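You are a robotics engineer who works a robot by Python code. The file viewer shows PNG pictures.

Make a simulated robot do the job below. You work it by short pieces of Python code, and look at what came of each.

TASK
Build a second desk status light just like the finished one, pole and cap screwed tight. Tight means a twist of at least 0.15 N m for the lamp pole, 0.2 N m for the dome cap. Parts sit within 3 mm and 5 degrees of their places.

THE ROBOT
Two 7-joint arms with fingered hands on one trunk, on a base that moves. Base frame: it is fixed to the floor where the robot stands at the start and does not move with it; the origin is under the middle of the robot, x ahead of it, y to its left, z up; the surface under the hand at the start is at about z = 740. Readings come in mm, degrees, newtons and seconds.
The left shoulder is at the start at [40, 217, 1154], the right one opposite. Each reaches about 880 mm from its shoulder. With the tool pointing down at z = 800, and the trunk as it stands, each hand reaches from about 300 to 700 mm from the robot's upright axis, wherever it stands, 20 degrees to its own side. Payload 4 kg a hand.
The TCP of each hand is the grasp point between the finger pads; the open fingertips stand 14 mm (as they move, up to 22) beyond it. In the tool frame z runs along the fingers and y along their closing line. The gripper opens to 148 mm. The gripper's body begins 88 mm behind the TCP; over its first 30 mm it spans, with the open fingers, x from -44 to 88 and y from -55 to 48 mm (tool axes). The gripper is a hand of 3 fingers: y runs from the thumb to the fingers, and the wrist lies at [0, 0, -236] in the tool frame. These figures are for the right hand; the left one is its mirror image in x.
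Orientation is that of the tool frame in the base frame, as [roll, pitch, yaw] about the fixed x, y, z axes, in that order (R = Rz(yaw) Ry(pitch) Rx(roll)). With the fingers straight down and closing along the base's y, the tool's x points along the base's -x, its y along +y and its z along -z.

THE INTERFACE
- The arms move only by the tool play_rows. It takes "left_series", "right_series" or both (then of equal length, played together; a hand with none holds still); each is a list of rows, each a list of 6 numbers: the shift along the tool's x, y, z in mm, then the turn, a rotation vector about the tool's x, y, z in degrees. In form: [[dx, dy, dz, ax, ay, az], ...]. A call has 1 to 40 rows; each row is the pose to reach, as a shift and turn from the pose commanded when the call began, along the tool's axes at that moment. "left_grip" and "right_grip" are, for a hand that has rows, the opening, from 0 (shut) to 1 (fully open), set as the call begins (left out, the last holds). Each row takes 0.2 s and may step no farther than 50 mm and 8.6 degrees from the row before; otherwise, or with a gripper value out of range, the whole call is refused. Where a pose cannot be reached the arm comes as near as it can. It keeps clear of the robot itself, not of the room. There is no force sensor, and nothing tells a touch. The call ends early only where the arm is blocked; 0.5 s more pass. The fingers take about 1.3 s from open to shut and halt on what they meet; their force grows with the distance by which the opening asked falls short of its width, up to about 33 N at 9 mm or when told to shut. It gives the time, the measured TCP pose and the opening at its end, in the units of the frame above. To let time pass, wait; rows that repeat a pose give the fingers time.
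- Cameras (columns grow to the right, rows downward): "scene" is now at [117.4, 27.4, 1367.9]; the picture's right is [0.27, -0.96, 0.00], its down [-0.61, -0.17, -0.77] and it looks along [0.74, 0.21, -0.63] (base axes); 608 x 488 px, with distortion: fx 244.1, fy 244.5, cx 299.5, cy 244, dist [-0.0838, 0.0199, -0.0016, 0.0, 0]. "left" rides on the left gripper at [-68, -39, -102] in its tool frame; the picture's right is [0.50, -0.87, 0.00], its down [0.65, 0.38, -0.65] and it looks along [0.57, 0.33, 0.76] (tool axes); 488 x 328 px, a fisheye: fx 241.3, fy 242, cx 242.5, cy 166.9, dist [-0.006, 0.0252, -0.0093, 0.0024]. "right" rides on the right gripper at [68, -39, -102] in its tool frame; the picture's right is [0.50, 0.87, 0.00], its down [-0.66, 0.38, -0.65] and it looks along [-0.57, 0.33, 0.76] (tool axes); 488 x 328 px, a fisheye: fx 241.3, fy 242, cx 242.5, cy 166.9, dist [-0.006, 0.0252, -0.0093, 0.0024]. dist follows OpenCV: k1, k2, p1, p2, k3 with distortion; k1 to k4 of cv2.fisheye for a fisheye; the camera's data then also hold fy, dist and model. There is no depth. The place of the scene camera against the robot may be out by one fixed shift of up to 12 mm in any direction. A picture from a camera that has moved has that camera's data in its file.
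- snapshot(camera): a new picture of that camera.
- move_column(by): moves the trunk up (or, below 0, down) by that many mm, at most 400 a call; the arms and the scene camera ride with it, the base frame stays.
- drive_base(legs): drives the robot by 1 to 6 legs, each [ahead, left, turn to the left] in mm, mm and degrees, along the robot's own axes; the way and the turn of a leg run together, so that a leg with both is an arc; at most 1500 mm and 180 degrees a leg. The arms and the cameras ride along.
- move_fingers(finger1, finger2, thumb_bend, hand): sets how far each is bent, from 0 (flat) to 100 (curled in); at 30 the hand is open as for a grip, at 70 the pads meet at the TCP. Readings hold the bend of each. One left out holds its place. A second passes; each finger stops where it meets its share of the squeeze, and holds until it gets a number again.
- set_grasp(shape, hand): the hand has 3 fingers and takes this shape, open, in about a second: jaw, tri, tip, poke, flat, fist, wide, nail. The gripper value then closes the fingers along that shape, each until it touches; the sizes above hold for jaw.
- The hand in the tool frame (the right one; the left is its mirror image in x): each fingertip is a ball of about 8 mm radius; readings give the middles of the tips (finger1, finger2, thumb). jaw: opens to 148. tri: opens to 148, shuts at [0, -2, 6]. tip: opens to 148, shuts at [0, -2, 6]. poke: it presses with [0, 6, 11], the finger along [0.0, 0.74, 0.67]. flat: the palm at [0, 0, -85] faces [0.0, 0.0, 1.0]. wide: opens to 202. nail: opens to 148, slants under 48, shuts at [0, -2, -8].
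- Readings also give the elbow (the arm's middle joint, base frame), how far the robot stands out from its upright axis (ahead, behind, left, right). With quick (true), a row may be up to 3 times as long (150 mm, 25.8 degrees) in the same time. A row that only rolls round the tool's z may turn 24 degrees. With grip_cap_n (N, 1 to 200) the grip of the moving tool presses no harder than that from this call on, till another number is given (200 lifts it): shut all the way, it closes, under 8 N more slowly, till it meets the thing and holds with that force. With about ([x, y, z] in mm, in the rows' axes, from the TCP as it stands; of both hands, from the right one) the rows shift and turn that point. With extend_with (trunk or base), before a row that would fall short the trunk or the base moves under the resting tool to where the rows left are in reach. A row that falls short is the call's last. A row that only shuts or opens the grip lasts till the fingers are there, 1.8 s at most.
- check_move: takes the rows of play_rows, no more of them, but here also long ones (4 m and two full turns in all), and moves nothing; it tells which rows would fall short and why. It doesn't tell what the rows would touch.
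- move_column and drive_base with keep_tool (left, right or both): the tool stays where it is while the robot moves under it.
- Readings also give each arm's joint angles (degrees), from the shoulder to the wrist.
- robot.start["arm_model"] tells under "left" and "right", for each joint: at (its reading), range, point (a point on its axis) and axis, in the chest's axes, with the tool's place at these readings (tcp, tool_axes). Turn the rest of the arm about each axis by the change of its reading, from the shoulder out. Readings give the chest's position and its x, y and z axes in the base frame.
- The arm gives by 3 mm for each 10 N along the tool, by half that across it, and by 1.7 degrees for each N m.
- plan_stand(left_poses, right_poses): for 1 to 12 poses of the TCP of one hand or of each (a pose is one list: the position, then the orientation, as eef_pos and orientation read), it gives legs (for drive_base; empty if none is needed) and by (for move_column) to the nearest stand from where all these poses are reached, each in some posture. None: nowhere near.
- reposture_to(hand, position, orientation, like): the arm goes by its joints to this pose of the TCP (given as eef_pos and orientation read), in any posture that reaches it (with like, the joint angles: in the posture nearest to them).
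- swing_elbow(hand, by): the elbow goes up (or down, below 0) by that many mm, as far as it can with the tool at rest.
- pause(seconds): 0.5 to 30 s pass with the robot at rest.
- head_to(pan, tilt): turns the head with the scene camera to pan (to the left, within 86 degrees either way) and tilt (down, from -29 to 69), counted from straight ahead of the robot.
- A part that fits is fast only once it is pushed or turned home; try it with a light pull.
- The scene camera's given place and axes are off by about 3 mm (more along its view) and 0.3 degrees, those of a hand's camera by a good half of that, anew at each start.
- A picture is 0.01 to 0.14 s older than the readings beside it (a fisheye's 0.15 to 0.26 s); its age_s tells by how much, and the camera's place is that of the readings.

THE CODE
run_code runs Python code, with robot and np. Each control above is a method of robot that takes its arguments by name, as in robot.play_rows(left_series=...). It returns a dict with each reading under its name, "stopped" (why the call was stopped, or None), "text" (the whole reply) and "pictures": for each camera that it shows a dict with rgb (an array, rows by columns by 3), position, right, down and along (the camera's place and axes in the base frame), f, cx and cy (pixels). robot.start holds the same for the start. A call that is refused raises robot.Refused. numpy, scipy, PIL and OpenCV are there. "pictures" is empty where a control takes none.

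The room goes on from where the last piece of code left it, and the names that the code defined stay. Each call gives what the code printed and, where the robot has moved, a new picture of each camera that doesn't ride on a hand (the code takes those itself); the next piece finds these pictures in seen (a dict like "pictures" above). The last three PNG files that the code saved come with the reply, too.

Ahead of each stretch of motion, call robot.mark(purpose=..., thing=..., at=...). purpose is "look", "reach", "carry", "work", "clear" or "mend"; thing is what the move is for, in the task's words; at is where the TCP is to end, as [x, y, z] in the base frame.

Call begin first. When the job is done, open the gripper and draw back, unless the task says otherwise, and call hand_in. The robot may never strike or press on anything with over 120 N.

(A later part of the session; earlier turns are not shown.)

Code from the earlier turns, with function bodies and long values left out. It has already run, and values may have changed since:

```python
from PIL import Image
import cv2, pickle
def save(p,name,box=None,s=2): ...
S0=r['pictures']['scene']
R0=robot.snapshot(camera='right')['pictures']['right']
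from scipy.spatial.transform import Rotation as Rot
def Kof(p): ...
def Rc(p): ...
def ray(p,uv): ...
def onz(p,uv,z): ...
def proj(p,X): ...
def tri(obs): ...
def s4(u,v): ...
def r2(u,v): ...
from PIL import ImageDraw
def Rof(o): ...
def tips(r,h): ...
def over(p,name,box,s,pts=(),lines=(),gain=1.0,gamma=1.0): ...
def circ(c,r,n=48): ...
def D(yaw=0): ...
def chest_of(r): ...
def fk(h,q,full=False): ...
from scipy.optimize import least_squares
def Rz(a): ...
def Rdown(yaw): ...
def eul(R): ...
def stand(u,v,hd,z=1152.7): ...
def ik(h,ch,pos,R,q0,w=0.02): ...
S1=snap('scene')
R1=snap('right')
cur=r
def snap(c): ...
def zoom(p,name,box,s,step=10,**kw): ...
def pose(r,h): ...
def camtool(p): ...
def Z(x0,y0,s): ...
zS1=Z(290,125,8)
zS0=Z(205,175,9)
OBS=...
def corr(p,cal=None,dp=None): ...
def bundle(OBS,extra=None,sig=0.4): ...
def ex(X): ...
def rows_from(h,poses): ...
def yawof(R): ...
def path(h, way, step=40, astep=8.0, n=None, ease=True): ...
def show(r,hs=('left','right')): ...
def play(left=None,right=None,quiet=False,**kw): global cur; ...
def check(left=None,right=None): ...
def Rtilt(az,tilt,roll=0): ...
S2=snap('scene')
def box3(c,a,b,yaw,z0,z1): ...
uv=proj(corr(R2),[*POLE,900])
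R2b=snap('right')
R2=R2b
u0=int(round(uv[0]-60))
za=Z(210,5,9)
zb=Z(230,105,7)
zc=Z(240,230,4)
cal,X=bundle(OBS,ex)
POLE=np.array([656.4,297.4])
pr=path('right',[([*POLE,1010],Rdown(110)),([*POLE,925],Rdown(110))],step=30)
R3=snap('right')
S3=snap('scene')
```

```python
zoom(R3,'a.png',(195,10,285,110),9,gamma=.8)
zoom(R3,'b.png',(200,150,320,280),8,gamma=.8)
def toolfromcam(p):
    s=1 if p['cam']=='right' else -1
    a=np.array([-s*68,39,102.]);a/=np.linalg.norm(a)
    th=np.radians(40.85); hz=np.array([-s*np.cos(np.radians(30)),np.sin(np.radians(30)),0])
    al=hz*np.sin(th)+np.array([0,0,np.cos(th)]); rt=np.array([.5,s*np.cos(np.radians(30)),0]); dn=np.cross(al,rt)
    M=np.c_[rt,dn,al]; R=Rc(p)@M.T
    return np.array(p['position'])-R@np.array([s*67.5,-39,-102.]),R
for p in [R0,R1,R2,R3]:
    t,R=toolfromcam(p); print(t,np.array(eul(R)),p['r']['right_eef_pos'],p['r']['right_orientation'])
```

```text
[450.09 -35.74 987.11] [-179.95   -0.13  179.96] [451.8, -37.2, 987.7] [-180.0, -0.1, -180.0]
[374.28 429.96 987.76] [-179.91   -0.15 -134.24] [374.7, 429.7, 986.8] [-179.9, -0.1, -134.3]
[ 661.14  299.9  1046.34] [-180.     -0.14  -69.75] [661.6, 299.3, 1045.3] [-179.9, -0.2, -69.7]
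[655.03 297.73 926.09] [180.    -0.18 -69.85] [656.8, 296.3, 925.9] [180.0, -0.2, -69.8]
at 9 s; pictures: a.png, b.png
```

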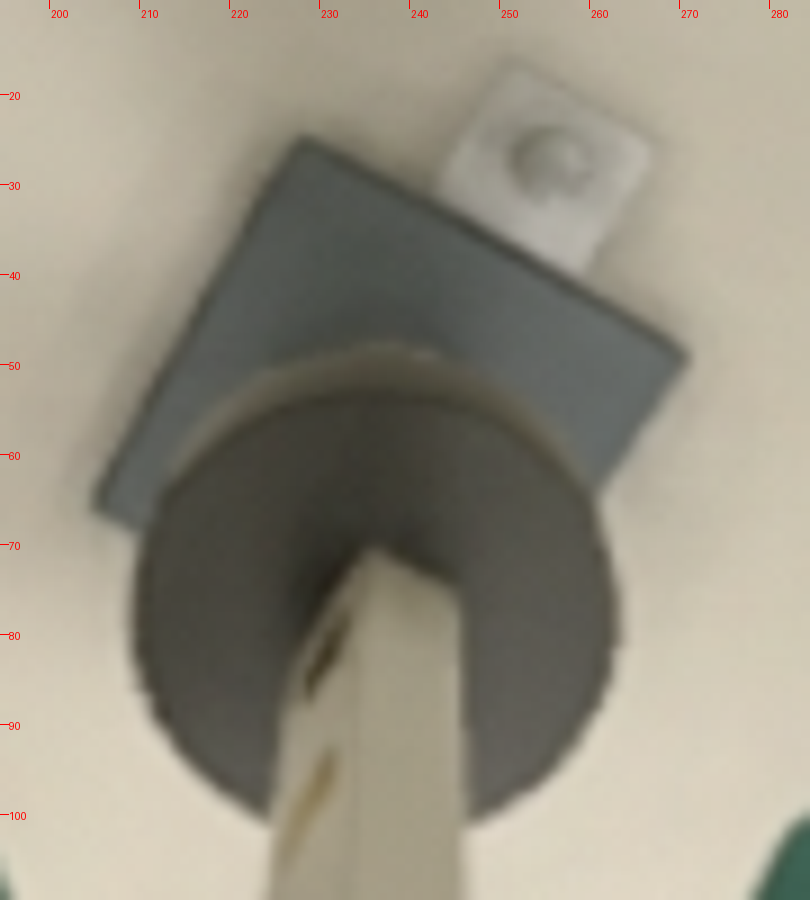

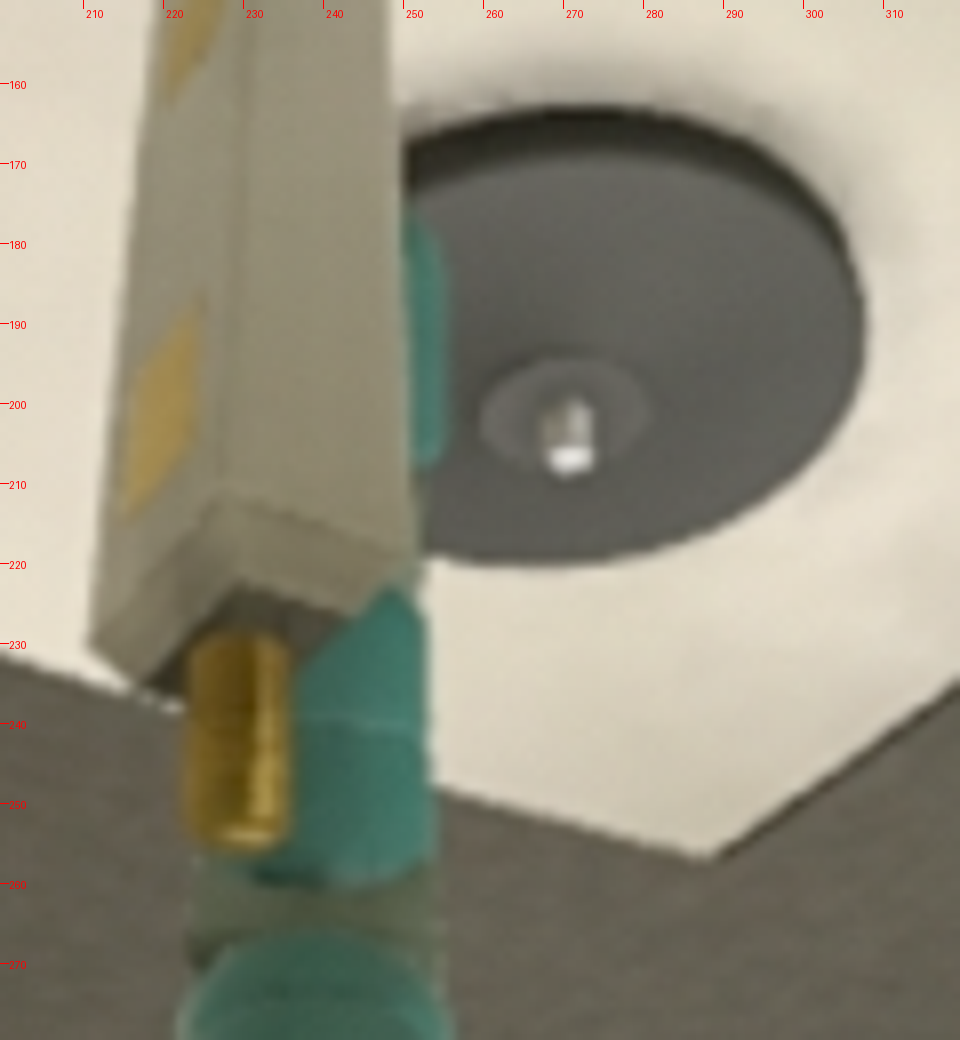

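```python
za=Z(195,10,9);zb=Z(200,150,8)
OBS['D'].append((R3,za(303,138)));OBS['A'].append((R3,za(691,359)));OBS['C'].append((R3,za(90,509)));OBS['br'].append((R3,za(551,166)))
OBS['stud'].append((R3,zb(570,460)));OBS['tc'].append((R3,zb(708,862)));OBS['top'].append((R3,zb(238,838)))
OBS['L5b']=[(R3,zb(163,410)),(R2,Z(210,5,9)(275,790))]
cal,X=bundle(OBS,ex); CAL=cal
print(np.mean([X[k] for k in 'ABCD'],0))
```

```text
A [639.23 260.98 741.31] [(-0.4, -0.4), (-0.1, 0.0), (-0.2, -0.1), (0.2, -0.1), (-0.2, -0.2), (-0.0, 0.2)]
B [619.69 315.46 741.24] [(0.0, -0.3), (-0.0, -0.5), (-0.1, -0.1), (0.1, 0.2)]
C [674.78 335.94 741.32] [(0.0, 0.0), (0.2, 0.1), (0.4, 0.2), (0.0, 0.2), (-0.2, -0.0)]
D [694.26 280.64 741.4 ] [(-0.5, 0.3), (-0.1, -0.0), (-0.1, -0.3), (0.0, -0.2), (-0.1, -0.0)]
br [670.89 258.82 739.17] [(0.3, -0.2), (0.0, -0.5), (0.1, -0.3), (0.5, -0.1), (-0.3, -0.3), (0.2, -0.0)]
bl [641.4  337.66 739.89] [(0.9, -0.4), (0.1, -0.5), (0.0, -0.1), (-0.2, 0.8)]
L1 [652.27 296.67 837.71] [(0.1, 0.0), (-0.0, -0.2), (-0.2, -0.1), (0.1, -0.2)]
L2 [652.3  296.65 870.07] [(0.1, 0.0), (-0.0, -0.1), (0.1, -0.1)]
L3 [652.18 296.77 902.04] [(0.2, 0.0), (-0.1, -0.1), (-0.1, -0.1)]
L4 [652.25 296.74 933.68] [(0.0, 0.2), (0.1, -0.2)]
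L5 [652.25 296.73 965.58] [(0.0, 0.1), (0.1, -0.1)]
stud [442.92 406.18 772.73] [(-0.0, 0.4), (-0.1, 0.1), (-0.1, -0.1), (0.3, -0.2), (0.2, -0.1)]
tc [206.12 508.79 740.98] [(-1.0, 0.6), (-0.3, 0.5), (0.4, -0.3), (0.9, 0.3)]
green [502.19 -23.57 770.45] [(0.1, -0.1), (-0.3, -0.0), (0.0, -0.2), (-0.4, 0.4), (-0.1, 0.2)]
yellow [656.28  45.58 770.39] [(-0.0, 0.2), (0.1, 0.2), (-0.0, 0.0), (0.2, 0.1)]
red [912.92 113.66 770.29] [(0.1, 0.6), (0.2, 1.0), (0.2, 0.1)]
blue [ 508.77 -136.48  770.47] [(0.1, -0.0), (-0.1, -0.2), (-0.2, -0.3)]
grey [384.91 223.88 770.57] [(0.3, -0.1), (-0.0, 0.2), (-0.3, 0.0), (0.0, 0.1)]
top [656.53 298.4  986.98] [(-0.2, -0.2), (0.2, 0.4), (-0.0, 0.3), (0.0, 0.1)]
L5b [660.91 300.53 963.2 ] [(0.2, 0.0), (-0.4, -0.1)]
{'scene': array([ 1.86,  0.68, -1.4 ,  0.01,  0.07,  0.22, -0.66, -1.25,  3.85]), 'right': array([ 2.29, -0.36, -0.26, -0.21,  0.19, -0.01]), 'left': array([-0.,  0.,  0.,  0., -0.,  0.])}
[656.99 298.25 741.32]
at 9 s; pictures: none, as the robot has not moved
```

```python
POLE=np.array([656.8,298.4]);BASE=np.array([442.9,406.2])
play(right=[(np.array([658.2,298.0,924.]),Rdown(110))]*5,right_grip=0.0,grip_cap_n=20)
R4=snap('right');print(toolfromcam(R4)[0],cur['right_fingertips'],cur['right_bend'])
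over(corr(R4),'a.png',None,2,lines=box3(POLE,10,14,20,821.7,972)+[circ([*POLE,821.7],24)],pts=list(tips(cur,'right')))
```

```text
t 11.0 stopped None chest z 1154.0
  right [657.4 296.8 925.2] err [-0.8 -1.2  1.2] rot err [-0.19 -0.07  0.2 ] yaw 110.2 w 13.7 q [103.5, 46.7, -111.2, 84.1, -108.6, 95.5, 31.4] el [576.6, 27.2, 1204.2]
[657.49 296.62 924.91] [[10.5, 7.8, 5.7], [-12.7, 7.0, 5.6], [0.0, -17.2, 6.3]] [67.0, 67.0, 65.0]
at 11 s; pictures: scene, a.png
```

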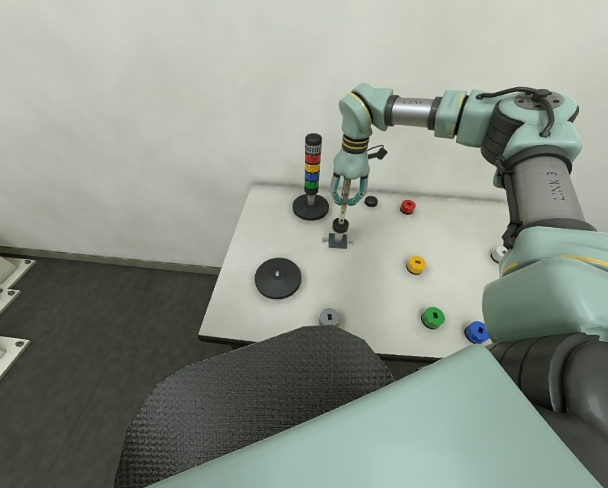

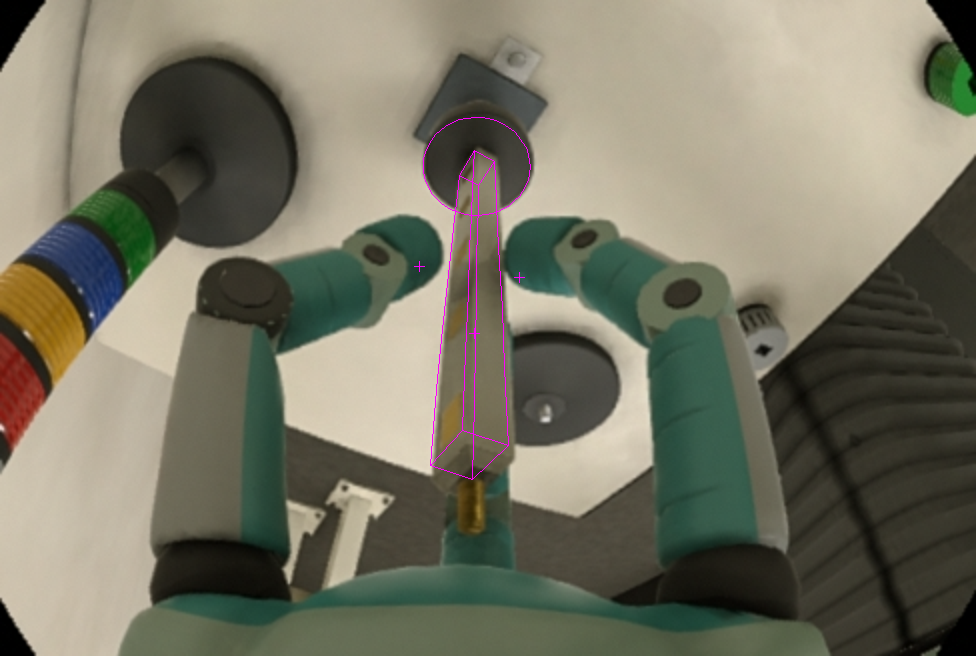

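```python
cur=robot.pause(seconds=0.6); show(cur,['right'])
R4=snap('right');print(toolfromcam(R4)[0],cur['right_fingertips'],cur['right_bend'])
over(corr(R4),'a.png',None,2,lines=box3(POLE,10,14,20,821.7,972)+[circ([*POLE,821.7],24)],pts=list(tips(cur,'right')))
```

```text
t 11.6 stopped None chest z 1154.0
  right [659.5 297.8 923.8] err [ 1.3 -0.2 -0.2] rot err [-0.19 -0.07  0.2 ] yaw 110.2 w 12.0 q [103.4, 46.7, -111.3, 84.1, -108.6, 95.5, 31.4] el [576.6, 27.2, 1204.2]
[657.44 297.66 923.4 ] [[6.4, 6.5, 3.9], [-5.2, 5.3, 3.0], [-0.2, -15.1, 4.7]] [70.0, 71.0, 65.0]
at 12 s; pictures: scene, a.png
```

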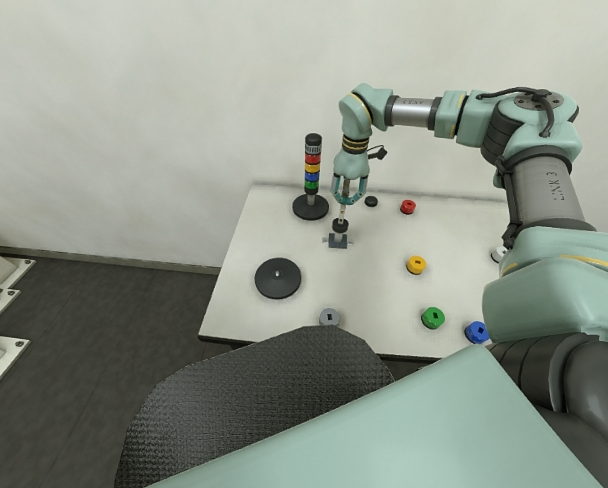

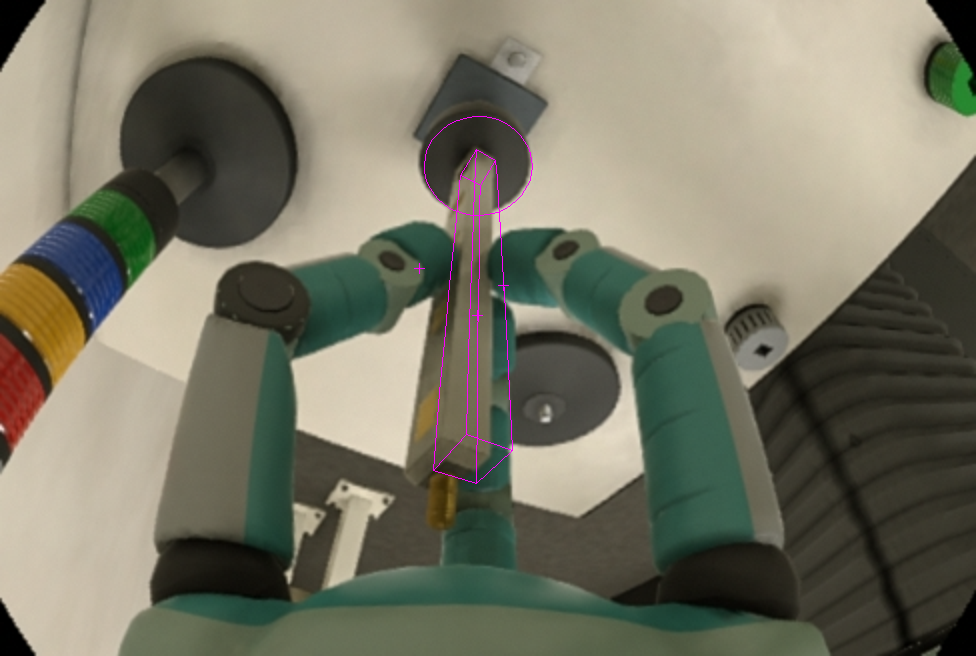

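```python
from scipy.ndimage import map_coordinates,gaussian_filter
def prep(p):
    if 'lin' not in p:
        a=p['rgb'].astype(float); p['lin']=np.stack([gaussian_filter(a[...,k],0.5) for k in range(3)],-1)
        r_,g_,b_=[p['lin'][...,k] for k in range(3)]
        teal=((g_-r_)>0.22*g_)&((b_-r_)>0.13*g_)&(b_<g_*1.12)&(b_>0.62*g_)&(g_>15)
        p['teal']=cv2.dilate(teal.astype(np.uint8),np.ones((3,3),np.uint8))
    return p
def findedge(p,uv,nn,rad,thr=4,teal=True):
    prep(p); s=np.arange(-rad,rad+.01,.25); P=uv[:,None,:]+s[None,:,None]*nn[:,None,:]
    I=np.stack([map_coordinates(p['lin'][...,k],[P[...,1],P[...,0]],order=1,mode='nearest') for k in range(3)],-1)
    G=np.linalg.norm(I[:,4:]-I[:,:-4],axis=2)/1.73; s2=s[2:-2]
    i=(G*np.exp(-.5*(s2/(rad*.9))**2)).argmax(1); ok=(i>0)&(i<len(s2)-1)&(G[np.arange(len(i)),i]>thr)
    off=np.zeros(len(i))
    for k in np.where(ok)[0]:
        m=(np.abs(s2-s2[i[k]])<=1.0); w=np.clip(G[k,m]-.5*G[k,i[k]],0,None); off[k]=(w*s2[m]).sum()/w.sum()
    H,W_=p['rgb'].shape[:2]; ok&=(uv[:,0]>2)&(uv[:,0]<W_-3)&(uv[:,1]>2)&(uv[:,1]<H-3)
    if teal: ok&=map_coordinates(p['teal'],[P[...,1],P[...,0]],order=0,mode='nearest').max(1)==0
    return uv+off[:,None]*nn,ok
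# primitives in a body frame (t,R); each gives points and tangents in the world
def e_arc(t,R,o,r,z,a0=0,a1=360,n=24):
    oc=R.T@(o-t); az=np.arctan2(oc[1],oc[0]); a=az+np.radians(np.linspace(a0,a1,n))   # 0 = side toward the camera
    return t+np.c_[r*np.cos(a),r*np.sin(a),np.full(n,z)]@R.T, np.c_[-np.sin(a),np.cos(a),0*a]@R.T
def e_side(t,R,o,r,z0,z1,n=8,sides=(1,-1)):
    oc=R.T@(o-t); az=np.arctan2(oc[1],oc[0]); da=np.arccos(min(1,r/np.hypot(*oc[:2]))); P=[]
    for s in sides: P+=[[r*np.cos(az+s*da),r*np.sin(az+s*da),z] for z in np.linspace(z0,z1,n)]
    return t+np.array(P)@R.T,np.tile(R[:,2],(len(P),1))
def e_line(t,R,a,b,n=8):
    a=np.array(a,float);b=np.array(b,float);P=a+np.linspace(0,1,n)[:,None]*(b-a)
    return t+P@R.T,np.tile(R@(b-a)/np.linalg.norm(b-a),(n,1))
def e_boxsil(t,R,o,a,b,z0,z1,n=12):
    oc=R.T@(o-t); C=np.array([[a/2,b/2],[a/2,-b/2],[-a/2,-b/2],[-a/2,b/2]]); d=C-oc[:2]
    an=np.arctan2(-oc[0]*d[:,1]+oc[1]*d[:,0],-d@oc[:2])
    return cat([e_line(t,R,[*C[k],z0],[*C[k],z1],n) for k in (an.argmin(),an.argmax())])
def cat(L): return np.concatenate([l[0] for l in L]),np.concatenate([l[1] for l in L])
def efit(views,x0,sig,rads=(4,2.5,2,1.75),thr=4,name=None,s=5,sigpx=.35,verbose=True,margin=12,gamma=.8):
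    # views: list of (picture, model(x,camera position)->(points,tangents))
    keys=list(x0); v0=np.array([x0[k] for k in keys],float); v=v0.copy(); sg=np.array([sig.get(k,0) for k in keys],float); fr=sg>0
    cs=[corr(prep(p)) for p,_ in views]
    def mk(vf): w=v.copy(); w[fr]=vf; return dict(zip(keys,w))
    for rad in rads:
        M=[]
        for c,(p,m) in zip(cs,views):
            P,T=m(mk(v[fr]),c['position']); uv=proj(c,P); tt=proj(c,P+.1*T)-uv; nn=np.c_[-tt[:,1],tt[:,0]]; nn/=np.linalg.norm(nn,axis=1)[:,None]+1e-12
            e,ok=findedge(p,uv,nn,rad,thr,teal=getattr(m,'teal',True)); M.append((e,nn,ok))
        def res(vf):
            x=mk(vf); o=[(vf-v0[fr])/sg[fr]]
            for c,(p,m),(e,nn,ok) in zip(cs,views,M): o.append((((proj(c,m(x,c['position'])[0])-e)*nn).sum(1))[ok]/sigpx)
            return np.concatenate(o)
        so=least_squares(res,v[fr],loss='cauchy',f_scale=1.5); v[fr]=so.x
    x=dict(zip(keys,v)); sd=np.sqrt(np.diag(np.linalg.pinv(so.jac.T@so.jac)))
    if verbose: print({k:(round(float(x[k]),2),round(float(d),2)) for k,d in zip(np.array(keys)[fr].tolist(),sd)},'n',[int(m[2].sum()) for m in M],'med px',round(float(np.median(np.abs(so.fun[fr.sum():])))*sigpx,2))
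    if name:
        ims=[]
        for c,(p,m),(e,nn,ok) in zip(cs,views,M):
            uv=proj(c,m(x,c['position'])[0]); H,W_=p['rgb'].shape[:2]
            b=(max(0,int(uv[:,0].min()-margin)),max(0,int(uv[:,1].min()-margin)),min(W_,int(uv[:,0].max()+margin)),min(H,int(uv[:,1].max()+margin)))
            ss=min(s*2,700/(b[3]-b[1]),700/(b[2]-b[0])); im=over(c,None,b,ss,gamma=gamma); d=ImageDraw.Draw(im)
            for q,k in zip(uv,ok):
                a=((q[0]-b[0]+.5)*ss-.5,(q[1]-b[1]+.5)*ss-.5); d.ellipse([a[0]-1,a[1]-1,a[0]+1,a[1]+1],fill=(255,0,255) if k else (0,255,255))
            ims.append(im)
        out=Image.new('RGB',(sum(i.width for i in ims),max(i.height for i in ims))); xx=0
        for i in ims: out.paste(i,(xx,0)); xx+=i.width
        out.save(name)
    return x
def frame(x): return np.array([x['x'],x['y'],x['z']]),Rot.from_rotvec([x.get('rx',0),x.get('ry',0),0],degrees=True).as_matrix()@Rz(x.get('yaw',0))
# pole frame: origin at the collar's top, x = normal of the wide face
def m_pole_top(x,o):
    t,R=frame(x); return cat([e_boxsil(t,R,o,x['a'],x['b'],30,x['h']-5,16),e_arc(t,R,o,x['rc'],0,85,140,8),e_arc(t,R,o,x['rc'],0,-140,-85,8),e_arc(t,R,o,x['rc'],0,-50,50,10),e_arc(t,R,o,x['rc'],-x['hc'],-45,45,10)])
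def m_pole_side(x,o):
    t,R=frame(x); return cat([e_arc(t,R,o,x['rc'],0,95,140,6),e_arc(t,R,o,x['rc'],0,-140,-95,6),e_side(t,R,o,x['rc'],-x['hc']+2,-2,5),e_arc(t,R,o,x['rc'],-x['hc'],-70,70,12),e_side(t,R,o,x['rt'],-76,-58,5)])
def m_pole_side2(x,o):
    t,R=frame(x); return cat([m_pole_side(x,o),e_arc(t,R,o,x['rt'],-x['L'],-60,60,8),e_boxsil(t,R,o,x['a'],x['b'],3,18,4)])
x0=dict(x=POLE[0],y=POLE[1],z=821.7,yaw=20,a=10,b=14,h=150,rc=24,hc=22,rt=12,L=80.4)
PX=efit([(R2,m_pole_top),(R3,m_pole_top),(R1,m_pole_side2),(S1,m_pole_side)],x0,dict(x=2,y=2,z=3,yaw=3,a=2,b=2,rc=2,hc=5,rt=2,L=4),name='a.png',rads=(3,2.5,2,1.75))
```

```text
{'x': (658.31, 0.08), 'y': (298.32, 0.07), 'z': (819.96, 0.29), 'yaw': (20.98, 2.96), 'a': (9.28, 0.87), 'b': (16.06, 0.75), 'rc': (24.67, 0.08), 'hc': (18.62, 0.48), 'rt': (12.11, 0.22), 'L': (72.48, 0.66)} n [30, 63, 60, 44] med px 0.15
at 12 s; pictures: a.png
```

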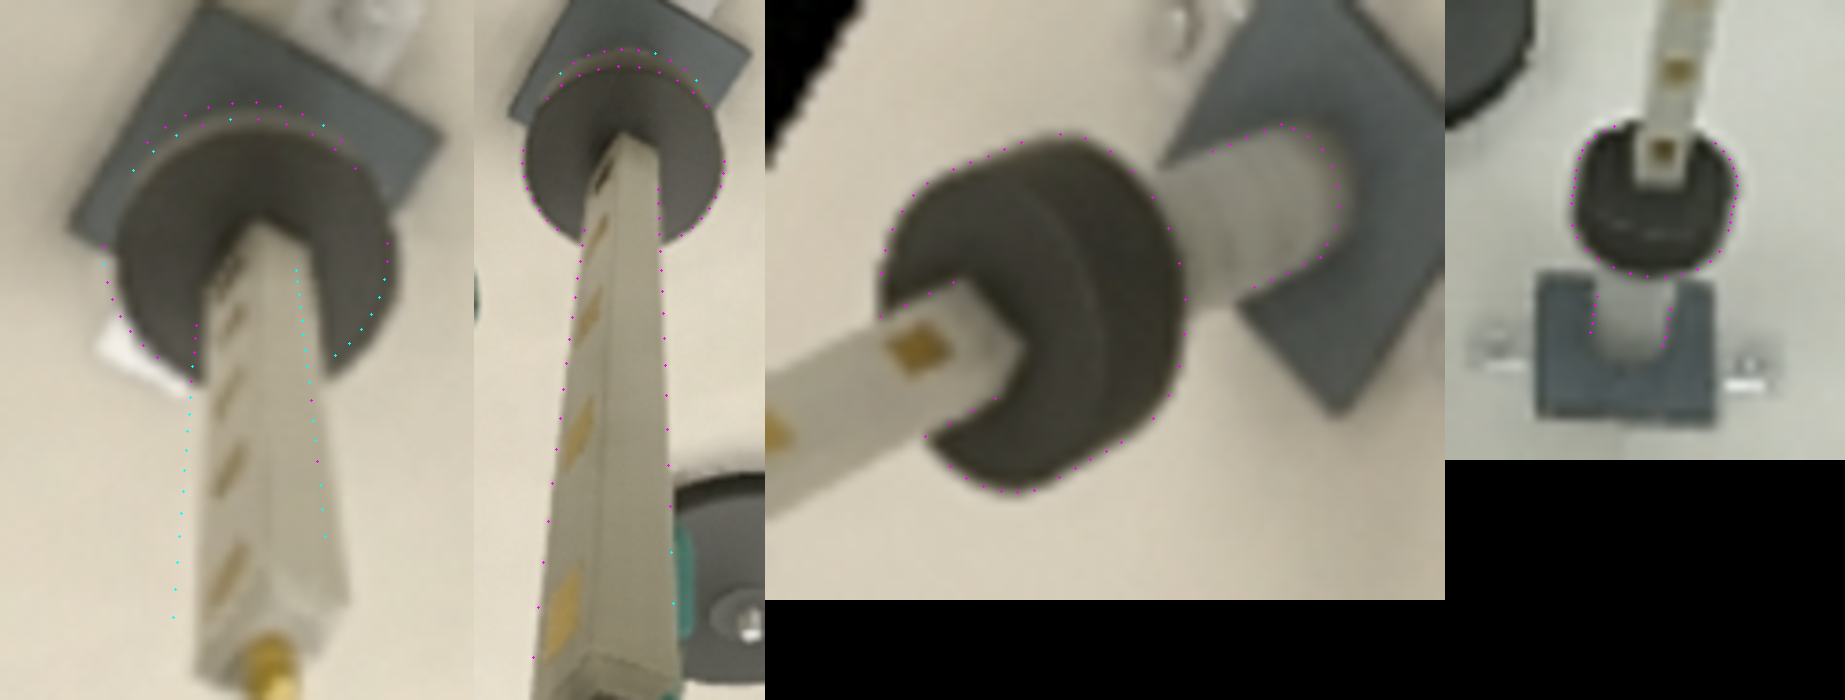

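```python
import inspect
def bundle(OBS,extra=None,sig=0.35,verbose=True):
    names=list(OBS); pics=[]
    for n in names:
        for p,_ in OBS[n]:
            if not any(p is q for q in pics): pics.append(p)
    idx=lambda p:[i for i,q in enumerate(pics) if q is p][0]
    x0=np.r_[np.zeros(21+6*len(pics)),np.concatenate([tri(OBS[n])[0] for n in names])]
    def un(x):
        cal={'scene':x[:9],'right':x[9:15],'left':x[15:21]}; dp=x[21:21+6*len(pics)].reshape(-1,6)
        return cal,dp,dict(zip(names,x[21+6*len(pics):].reshape(-1,3)))
    def res(x):
        cal,dp,X=un(x); cs=[corr(p,cal,dp[i]) for i,p in enumerate(pics)]
        o=[cal['scene']/[2,2,3,.25,.25,.25,6,6,6],cal['right']/[1.2,1.2,1.8,.15,.15,.15],cal['left']/[1.2,1.2,1.8,.15,.15,.15],(dp/[.8,.8,.8,.06,.06,.06]).ravel()]
        for n in names:
            for p,uv in OBS[n]: o.append((proj(cs[idx(p)],X[n])-uv)/sig)
        if extra: o.append(extra(X))
        return np.concatenate(o)
    s=least_squares(res,x0,loss='soft_l1',f_scale=2); cal,dp,X=un(s.x)
    for p,d in zip(pics,dp): p['dp']=d
    if verbose:
        for n in names: print(n,X[n],np.array([np.linalg.norm(proj(corr(p,cal,dp[idx(p)]),X[n])-uv) for p,uv in OBS[n]]).round(1))
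        print(cal); print(dp)
    return cal,X
def corr(p,cal=None,dp=None):
    if p.get('fixed'): return p
    if cal is None: cal=CAL; dp=p.get('dp')
    c=cal[p['cam']]; R=Rc(p); o=np.array(p['position'],float)+R@c[:3]
    if p['cam']=='scene': o=o+Rz(p['r']['robot x, y, heading'][2])@c[6:9]
    R=R@Rot.from_rotvec(np.radians(c[3:6])).as_matrix()
    if dp is not None: o=o+dp[:3]; R=Rot.from_rotvec(np.radians(dp[3:])).as_matrix()@R
    q=dict(p); q.update(position=o,right=R[:,0],down=R[:,1],along=R[:,2]); return q
zoom(R4,'a.png',(195,10,285,110),9,gamma=.8)
zoom(R4,'b.png',(195,150,315,280),8,gamma=.8)
```

```text
at 12 s; pictures: a.png, b.png
```

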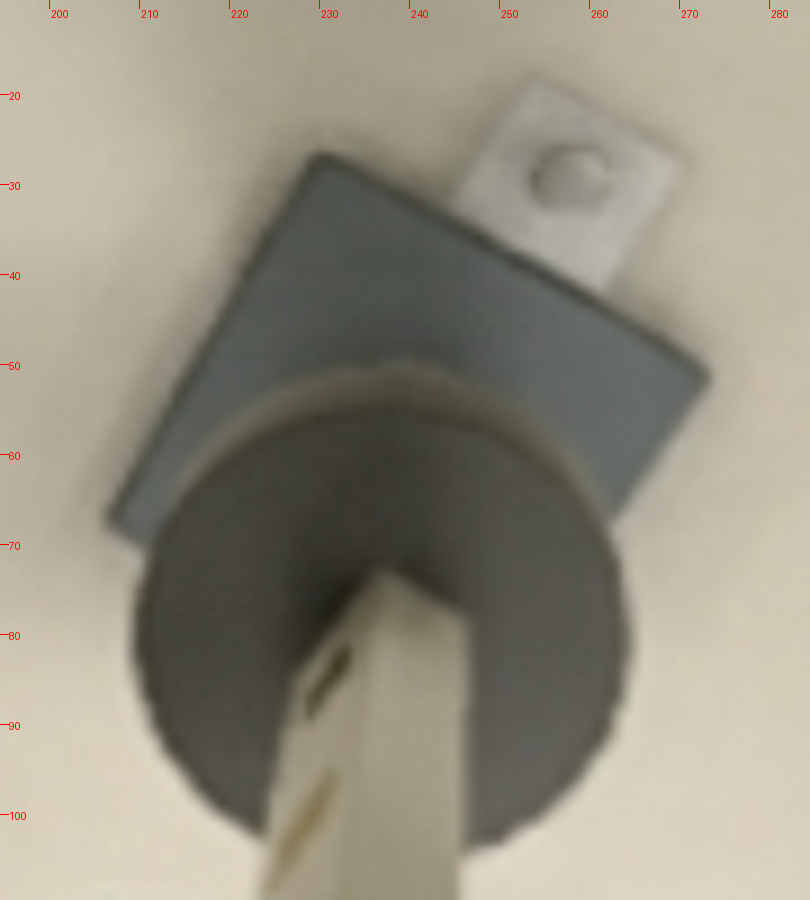

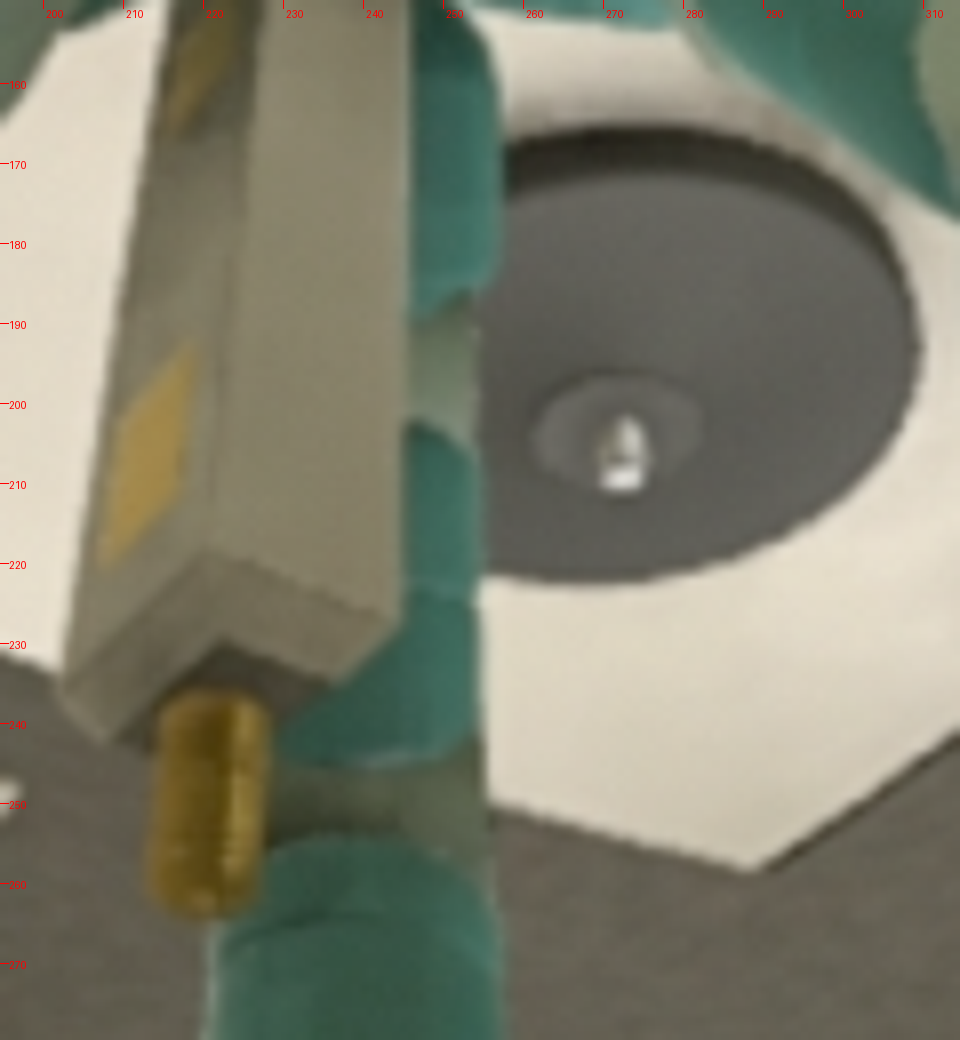

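```python
za=Z(195,10,9);zb4=Z(195,150,8)
OBS['D'].append((R4,za(321,153)));OBS['A'].append((R4,za(713,378)));OBS['C'].append((R4,za(104,522)));OBS['br'].append((R4,za(571,180)))
OBS['stud'].append((R4,zb4(621,479)));OBS['tc'].append((R4,zb4(753,874)))
# mast corners in R3 (upright)
cal,X=bundle(OBS,ex); CAL=cal
print(np.mean([X[k] for k in 'ABCD'],0))
x0=dict(x=POLE[0],y=POLE[1],z=821.7,yaw=20,a=10,b=15,h=150,rc=24.5,hc=20,rt=12,L=80.4)
PX=efit([(R2,m_pole_top),(R3,m_pole_top),(R1,m_pole_side2),(S1,m_pole_side)],x0,dict(x=2,y=2,z=3,yaw=1,a=2,b=2,rc=2,hc=5,rt=2,L=4),name='a.png',rads=(3,2.5,2,1.75))
for p,uv in [(R3,zb(238,838)),(R4,zb4(205,903))]: print(onz(corr(p),uv,X['top'][2]))
c=corr(R3)
for nm,uv in [('c1',zb(84,642)),('c2',zb(222,495)),('c3',zb(419,562))]: print(nm,[onz(c,uv,z)[:2]-X['top'][:2] for z in (968,970,972,974)])
```

```text
A [639.49 261.26 741.15] [0.6 0.2 0.2 0.2 0.2 0.2 0.2]
B [619.98 315.85 741.07] [0.3 0.4 0.2 0.2]
C [675.15 336.14 741.13] [0.1 0.3 0.5 0.2 0.2 0.3]
D [694.53 281.01 741.27] [0.6 0.1 0.3 0.2 0.  0.1]
br [671.28 259.22 738.83] [0.3 0.5 0.3 0.5 0.4 0.1 0.1]
bl [641.47 337.96 739.99] [1.  0.5 0.1 0.8]
L1 [652.64 296.97 837.44] [0.1 0.1 0.2 0.3]
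L2 [652.68 296.93 870.14] [0.1 0.1 0.1]
L3 [652.54 297.06 902.15] [0.1 0.2 0.1]
L4 [652.63 297.02 933.87] [0.2 0.2]
L5 [652.64 296.99 965.79] [0.1 0.1]
stud [443.53 406.49 772.88] [0.4 0.  0.2 0.3 0.1 0.3]
tc [206.67 509.96 739.75] [1.  0.4 0.3 0.5 0.7]
green [502.82 -23.5  769.92] [0.1 0.3 0.2 0.4 0.2]
yellow [657.07  45.8  769.87] [0.2 0.2 0.  0.2]
red [913.76 114.11 769.74] [0.6 1.  0.2]
blue [ 509.56 -136.68  769.93] [0.1 0.2 0.3]
grey [385.49 224.18 770.06] [0.3 0.2 0.2 0.1]
top [657.36 298.58 987.55] [0.1 0.3 0.2 0.1]
L5b [661.8  300.58 964.13] [0.1 0.1]
{'scene': array([ 1.68,  0.31, -0.98, -0.03,  0.01,  0.24, -0.69, -2.03,  4.55]), 'right': array([ 1.35, -0.08,  0.35, -0.16,  0.26, -0.02]), 'left': array([ 0., -0., -0., -0.,  0.,  0.])}
[[ 0.15  0.5  -0.76  0.01  0.02 -0.2 ]
 [-0.27 -0.16  0.1   0.01  0.01 -0.  ]
 [ 0.34 -0.18  0.12 -0.01 -0.01 -0.01]
 [-0.28  0.24  0.83  0.03 -0.04  0.04]
 [ 1.22  0.21 -1.09  0.01 -0.08 -0.02]
 [-0.47 -0.7   0.87 -0.02  0.03  0.05]
 [-0.38  0.05  0.01  0.    0.01  0.07]
 [-0.08  0.01 -0.15  0.    0.01  0.  ]]
[657.29 298.57 741.16]
{'x': (657.79, 0.08), 'y': (298.49, 0.06), 'z': (819.74, 0.27), 'yaw': (20.09, 1.0), 'a': (9.17, 0.41), 'b': (15.86, 0.56), 'rc': (24.79, 0.07), 'hc': (18.35, 0.45), 'rt': (12.04, 0.22), 'L': (72.32, 0.65)} n [63, 62, 60, 44] med px 0.16
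[657.36 298.54 987.55]
[662.14 301.23 987.55]
c1 [array([-4.04, 15.93]), array([-2.07, 13.7 ]), array([-0.1 , 11.46]), array([1.87, 9.22])]
c2 [array([0.91, 0.97]), array([ 2.72, -0.77]), array([ 4.53, -2.52]), array([ 6.34, -4.26])]
c3 [array([-9.93, -3.14]), array([-7.76, -4.75]), array([-5.59, -6.36]), array([-3.43, -7.97])]
at 12 s; pictures: a.png
```

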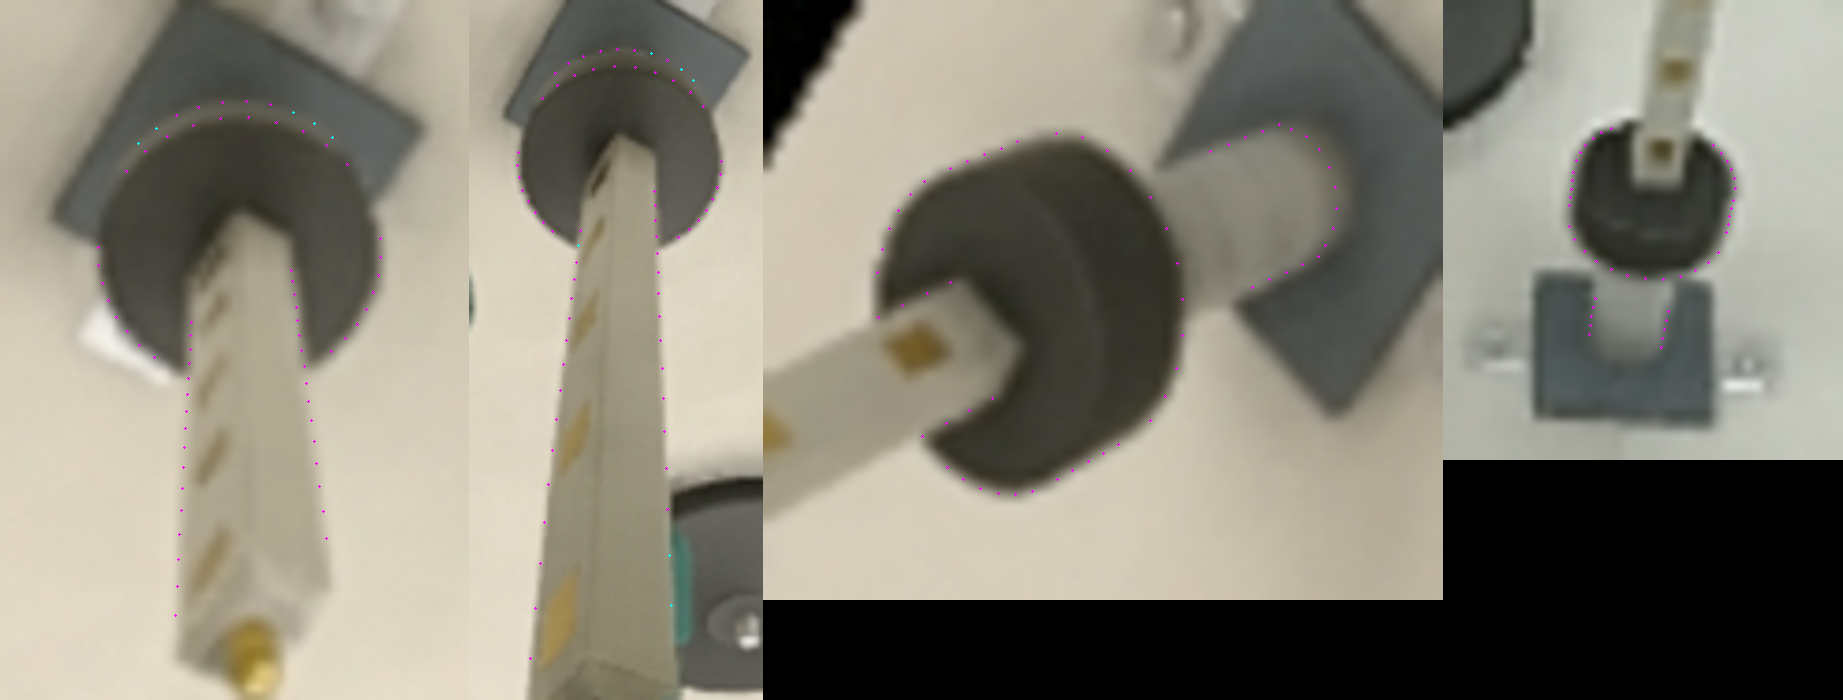

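```python
robot.mark(purpose='carry',thing='lamp pole',at=[443.5,406.5,960])
g=np.array([654.7,296.0,924.])
pr=[(g+[0,0,z],Rdown(110)) for z in (0,2,7,15,25,37,50,60,66)]
play(right=pr)
R5=snap('right');S5=snap('scene');print(toolfromcam(R5)[0],cur['right_fingertips'],cur['right_bend'])
over(corr(R5),'a.png',None,2)
zoom(corr(S5),'b.png',(305,120,405,255),8)
```

```text
t 13.9 stopped None chest z 1154.0
  right [654.5 294.8 989.2] err [-0.2 -1.2 -0.8] rot err [-0.19 -0.07  0.2 ] yaw 110.2 w 11.5 q [111.1, 46.2, -111.7, 83.6, -107.5, 103.5, 27.2] el [572.1, 24.9, 1239.1]
[653.7  296.4  990.31] [[3.2, 2.5, 4.0], [-8.3, 3.6, 3.6], [0.2, -13.8, 4.6]] [72.0, 70.0, 65.0]
at 14 s; pictures: scene, a.png, b.png
```

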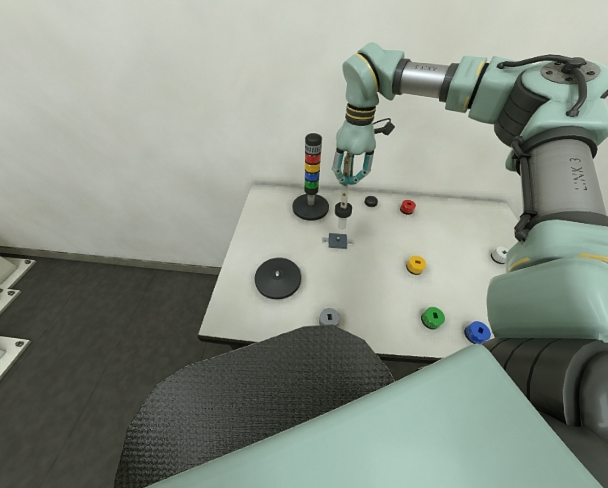

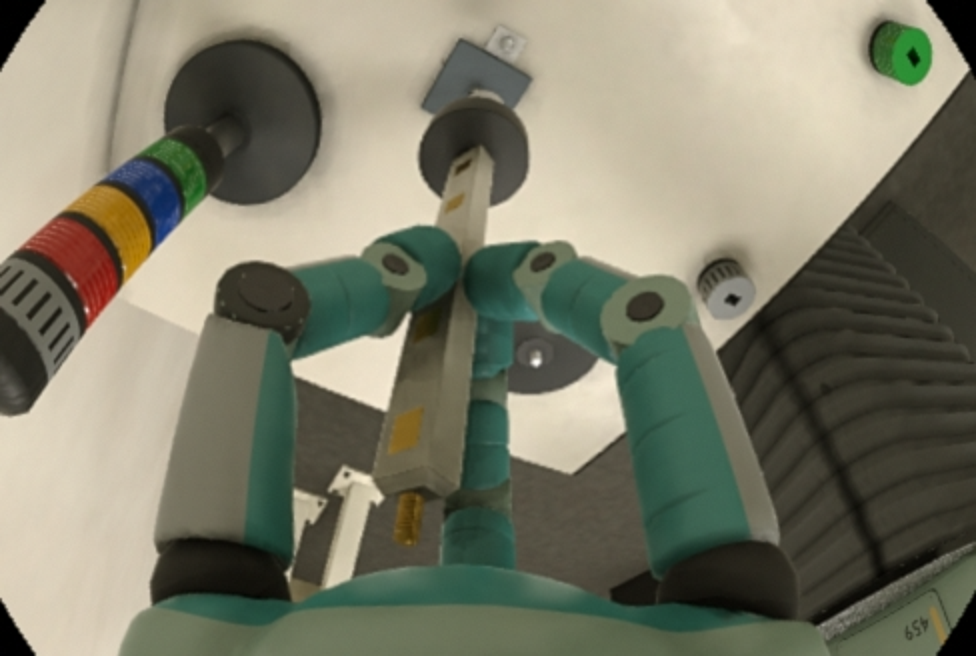

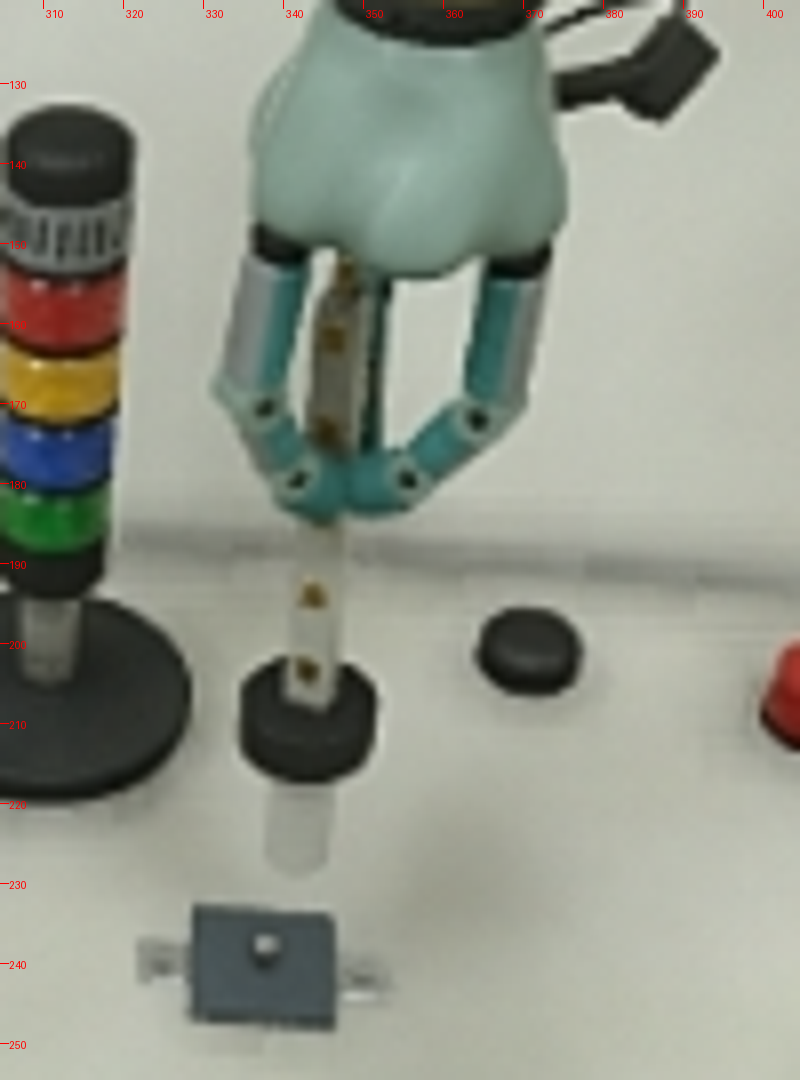

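```python
rr=robot.snapshot(camera='right');print(rr['text'],rr['taken'])
R5b=snap('right');S5b=snap('scene')
im=Image.new('RGB',(1400,1000));im.paste(zoom(R5,None,(175,30,275,285),3.9,gamma=.8),(0,0));im.paste(zoom(R5b,None,(175,30,275,285),3.9,gamma=.8),(400,0));im.paste(zoom(S5b,None,(320,140,375,250),9),(800,0));im.save('a.png')
zoom(R5b,'b.png',(175,170,275,285),9,gamma=.8)
zoom(R5b,'c.png',(195,10,285,120),9,gamma=.8)
```

```text
taken
at 14 s; pictures: a.png, b.png, c.png
```

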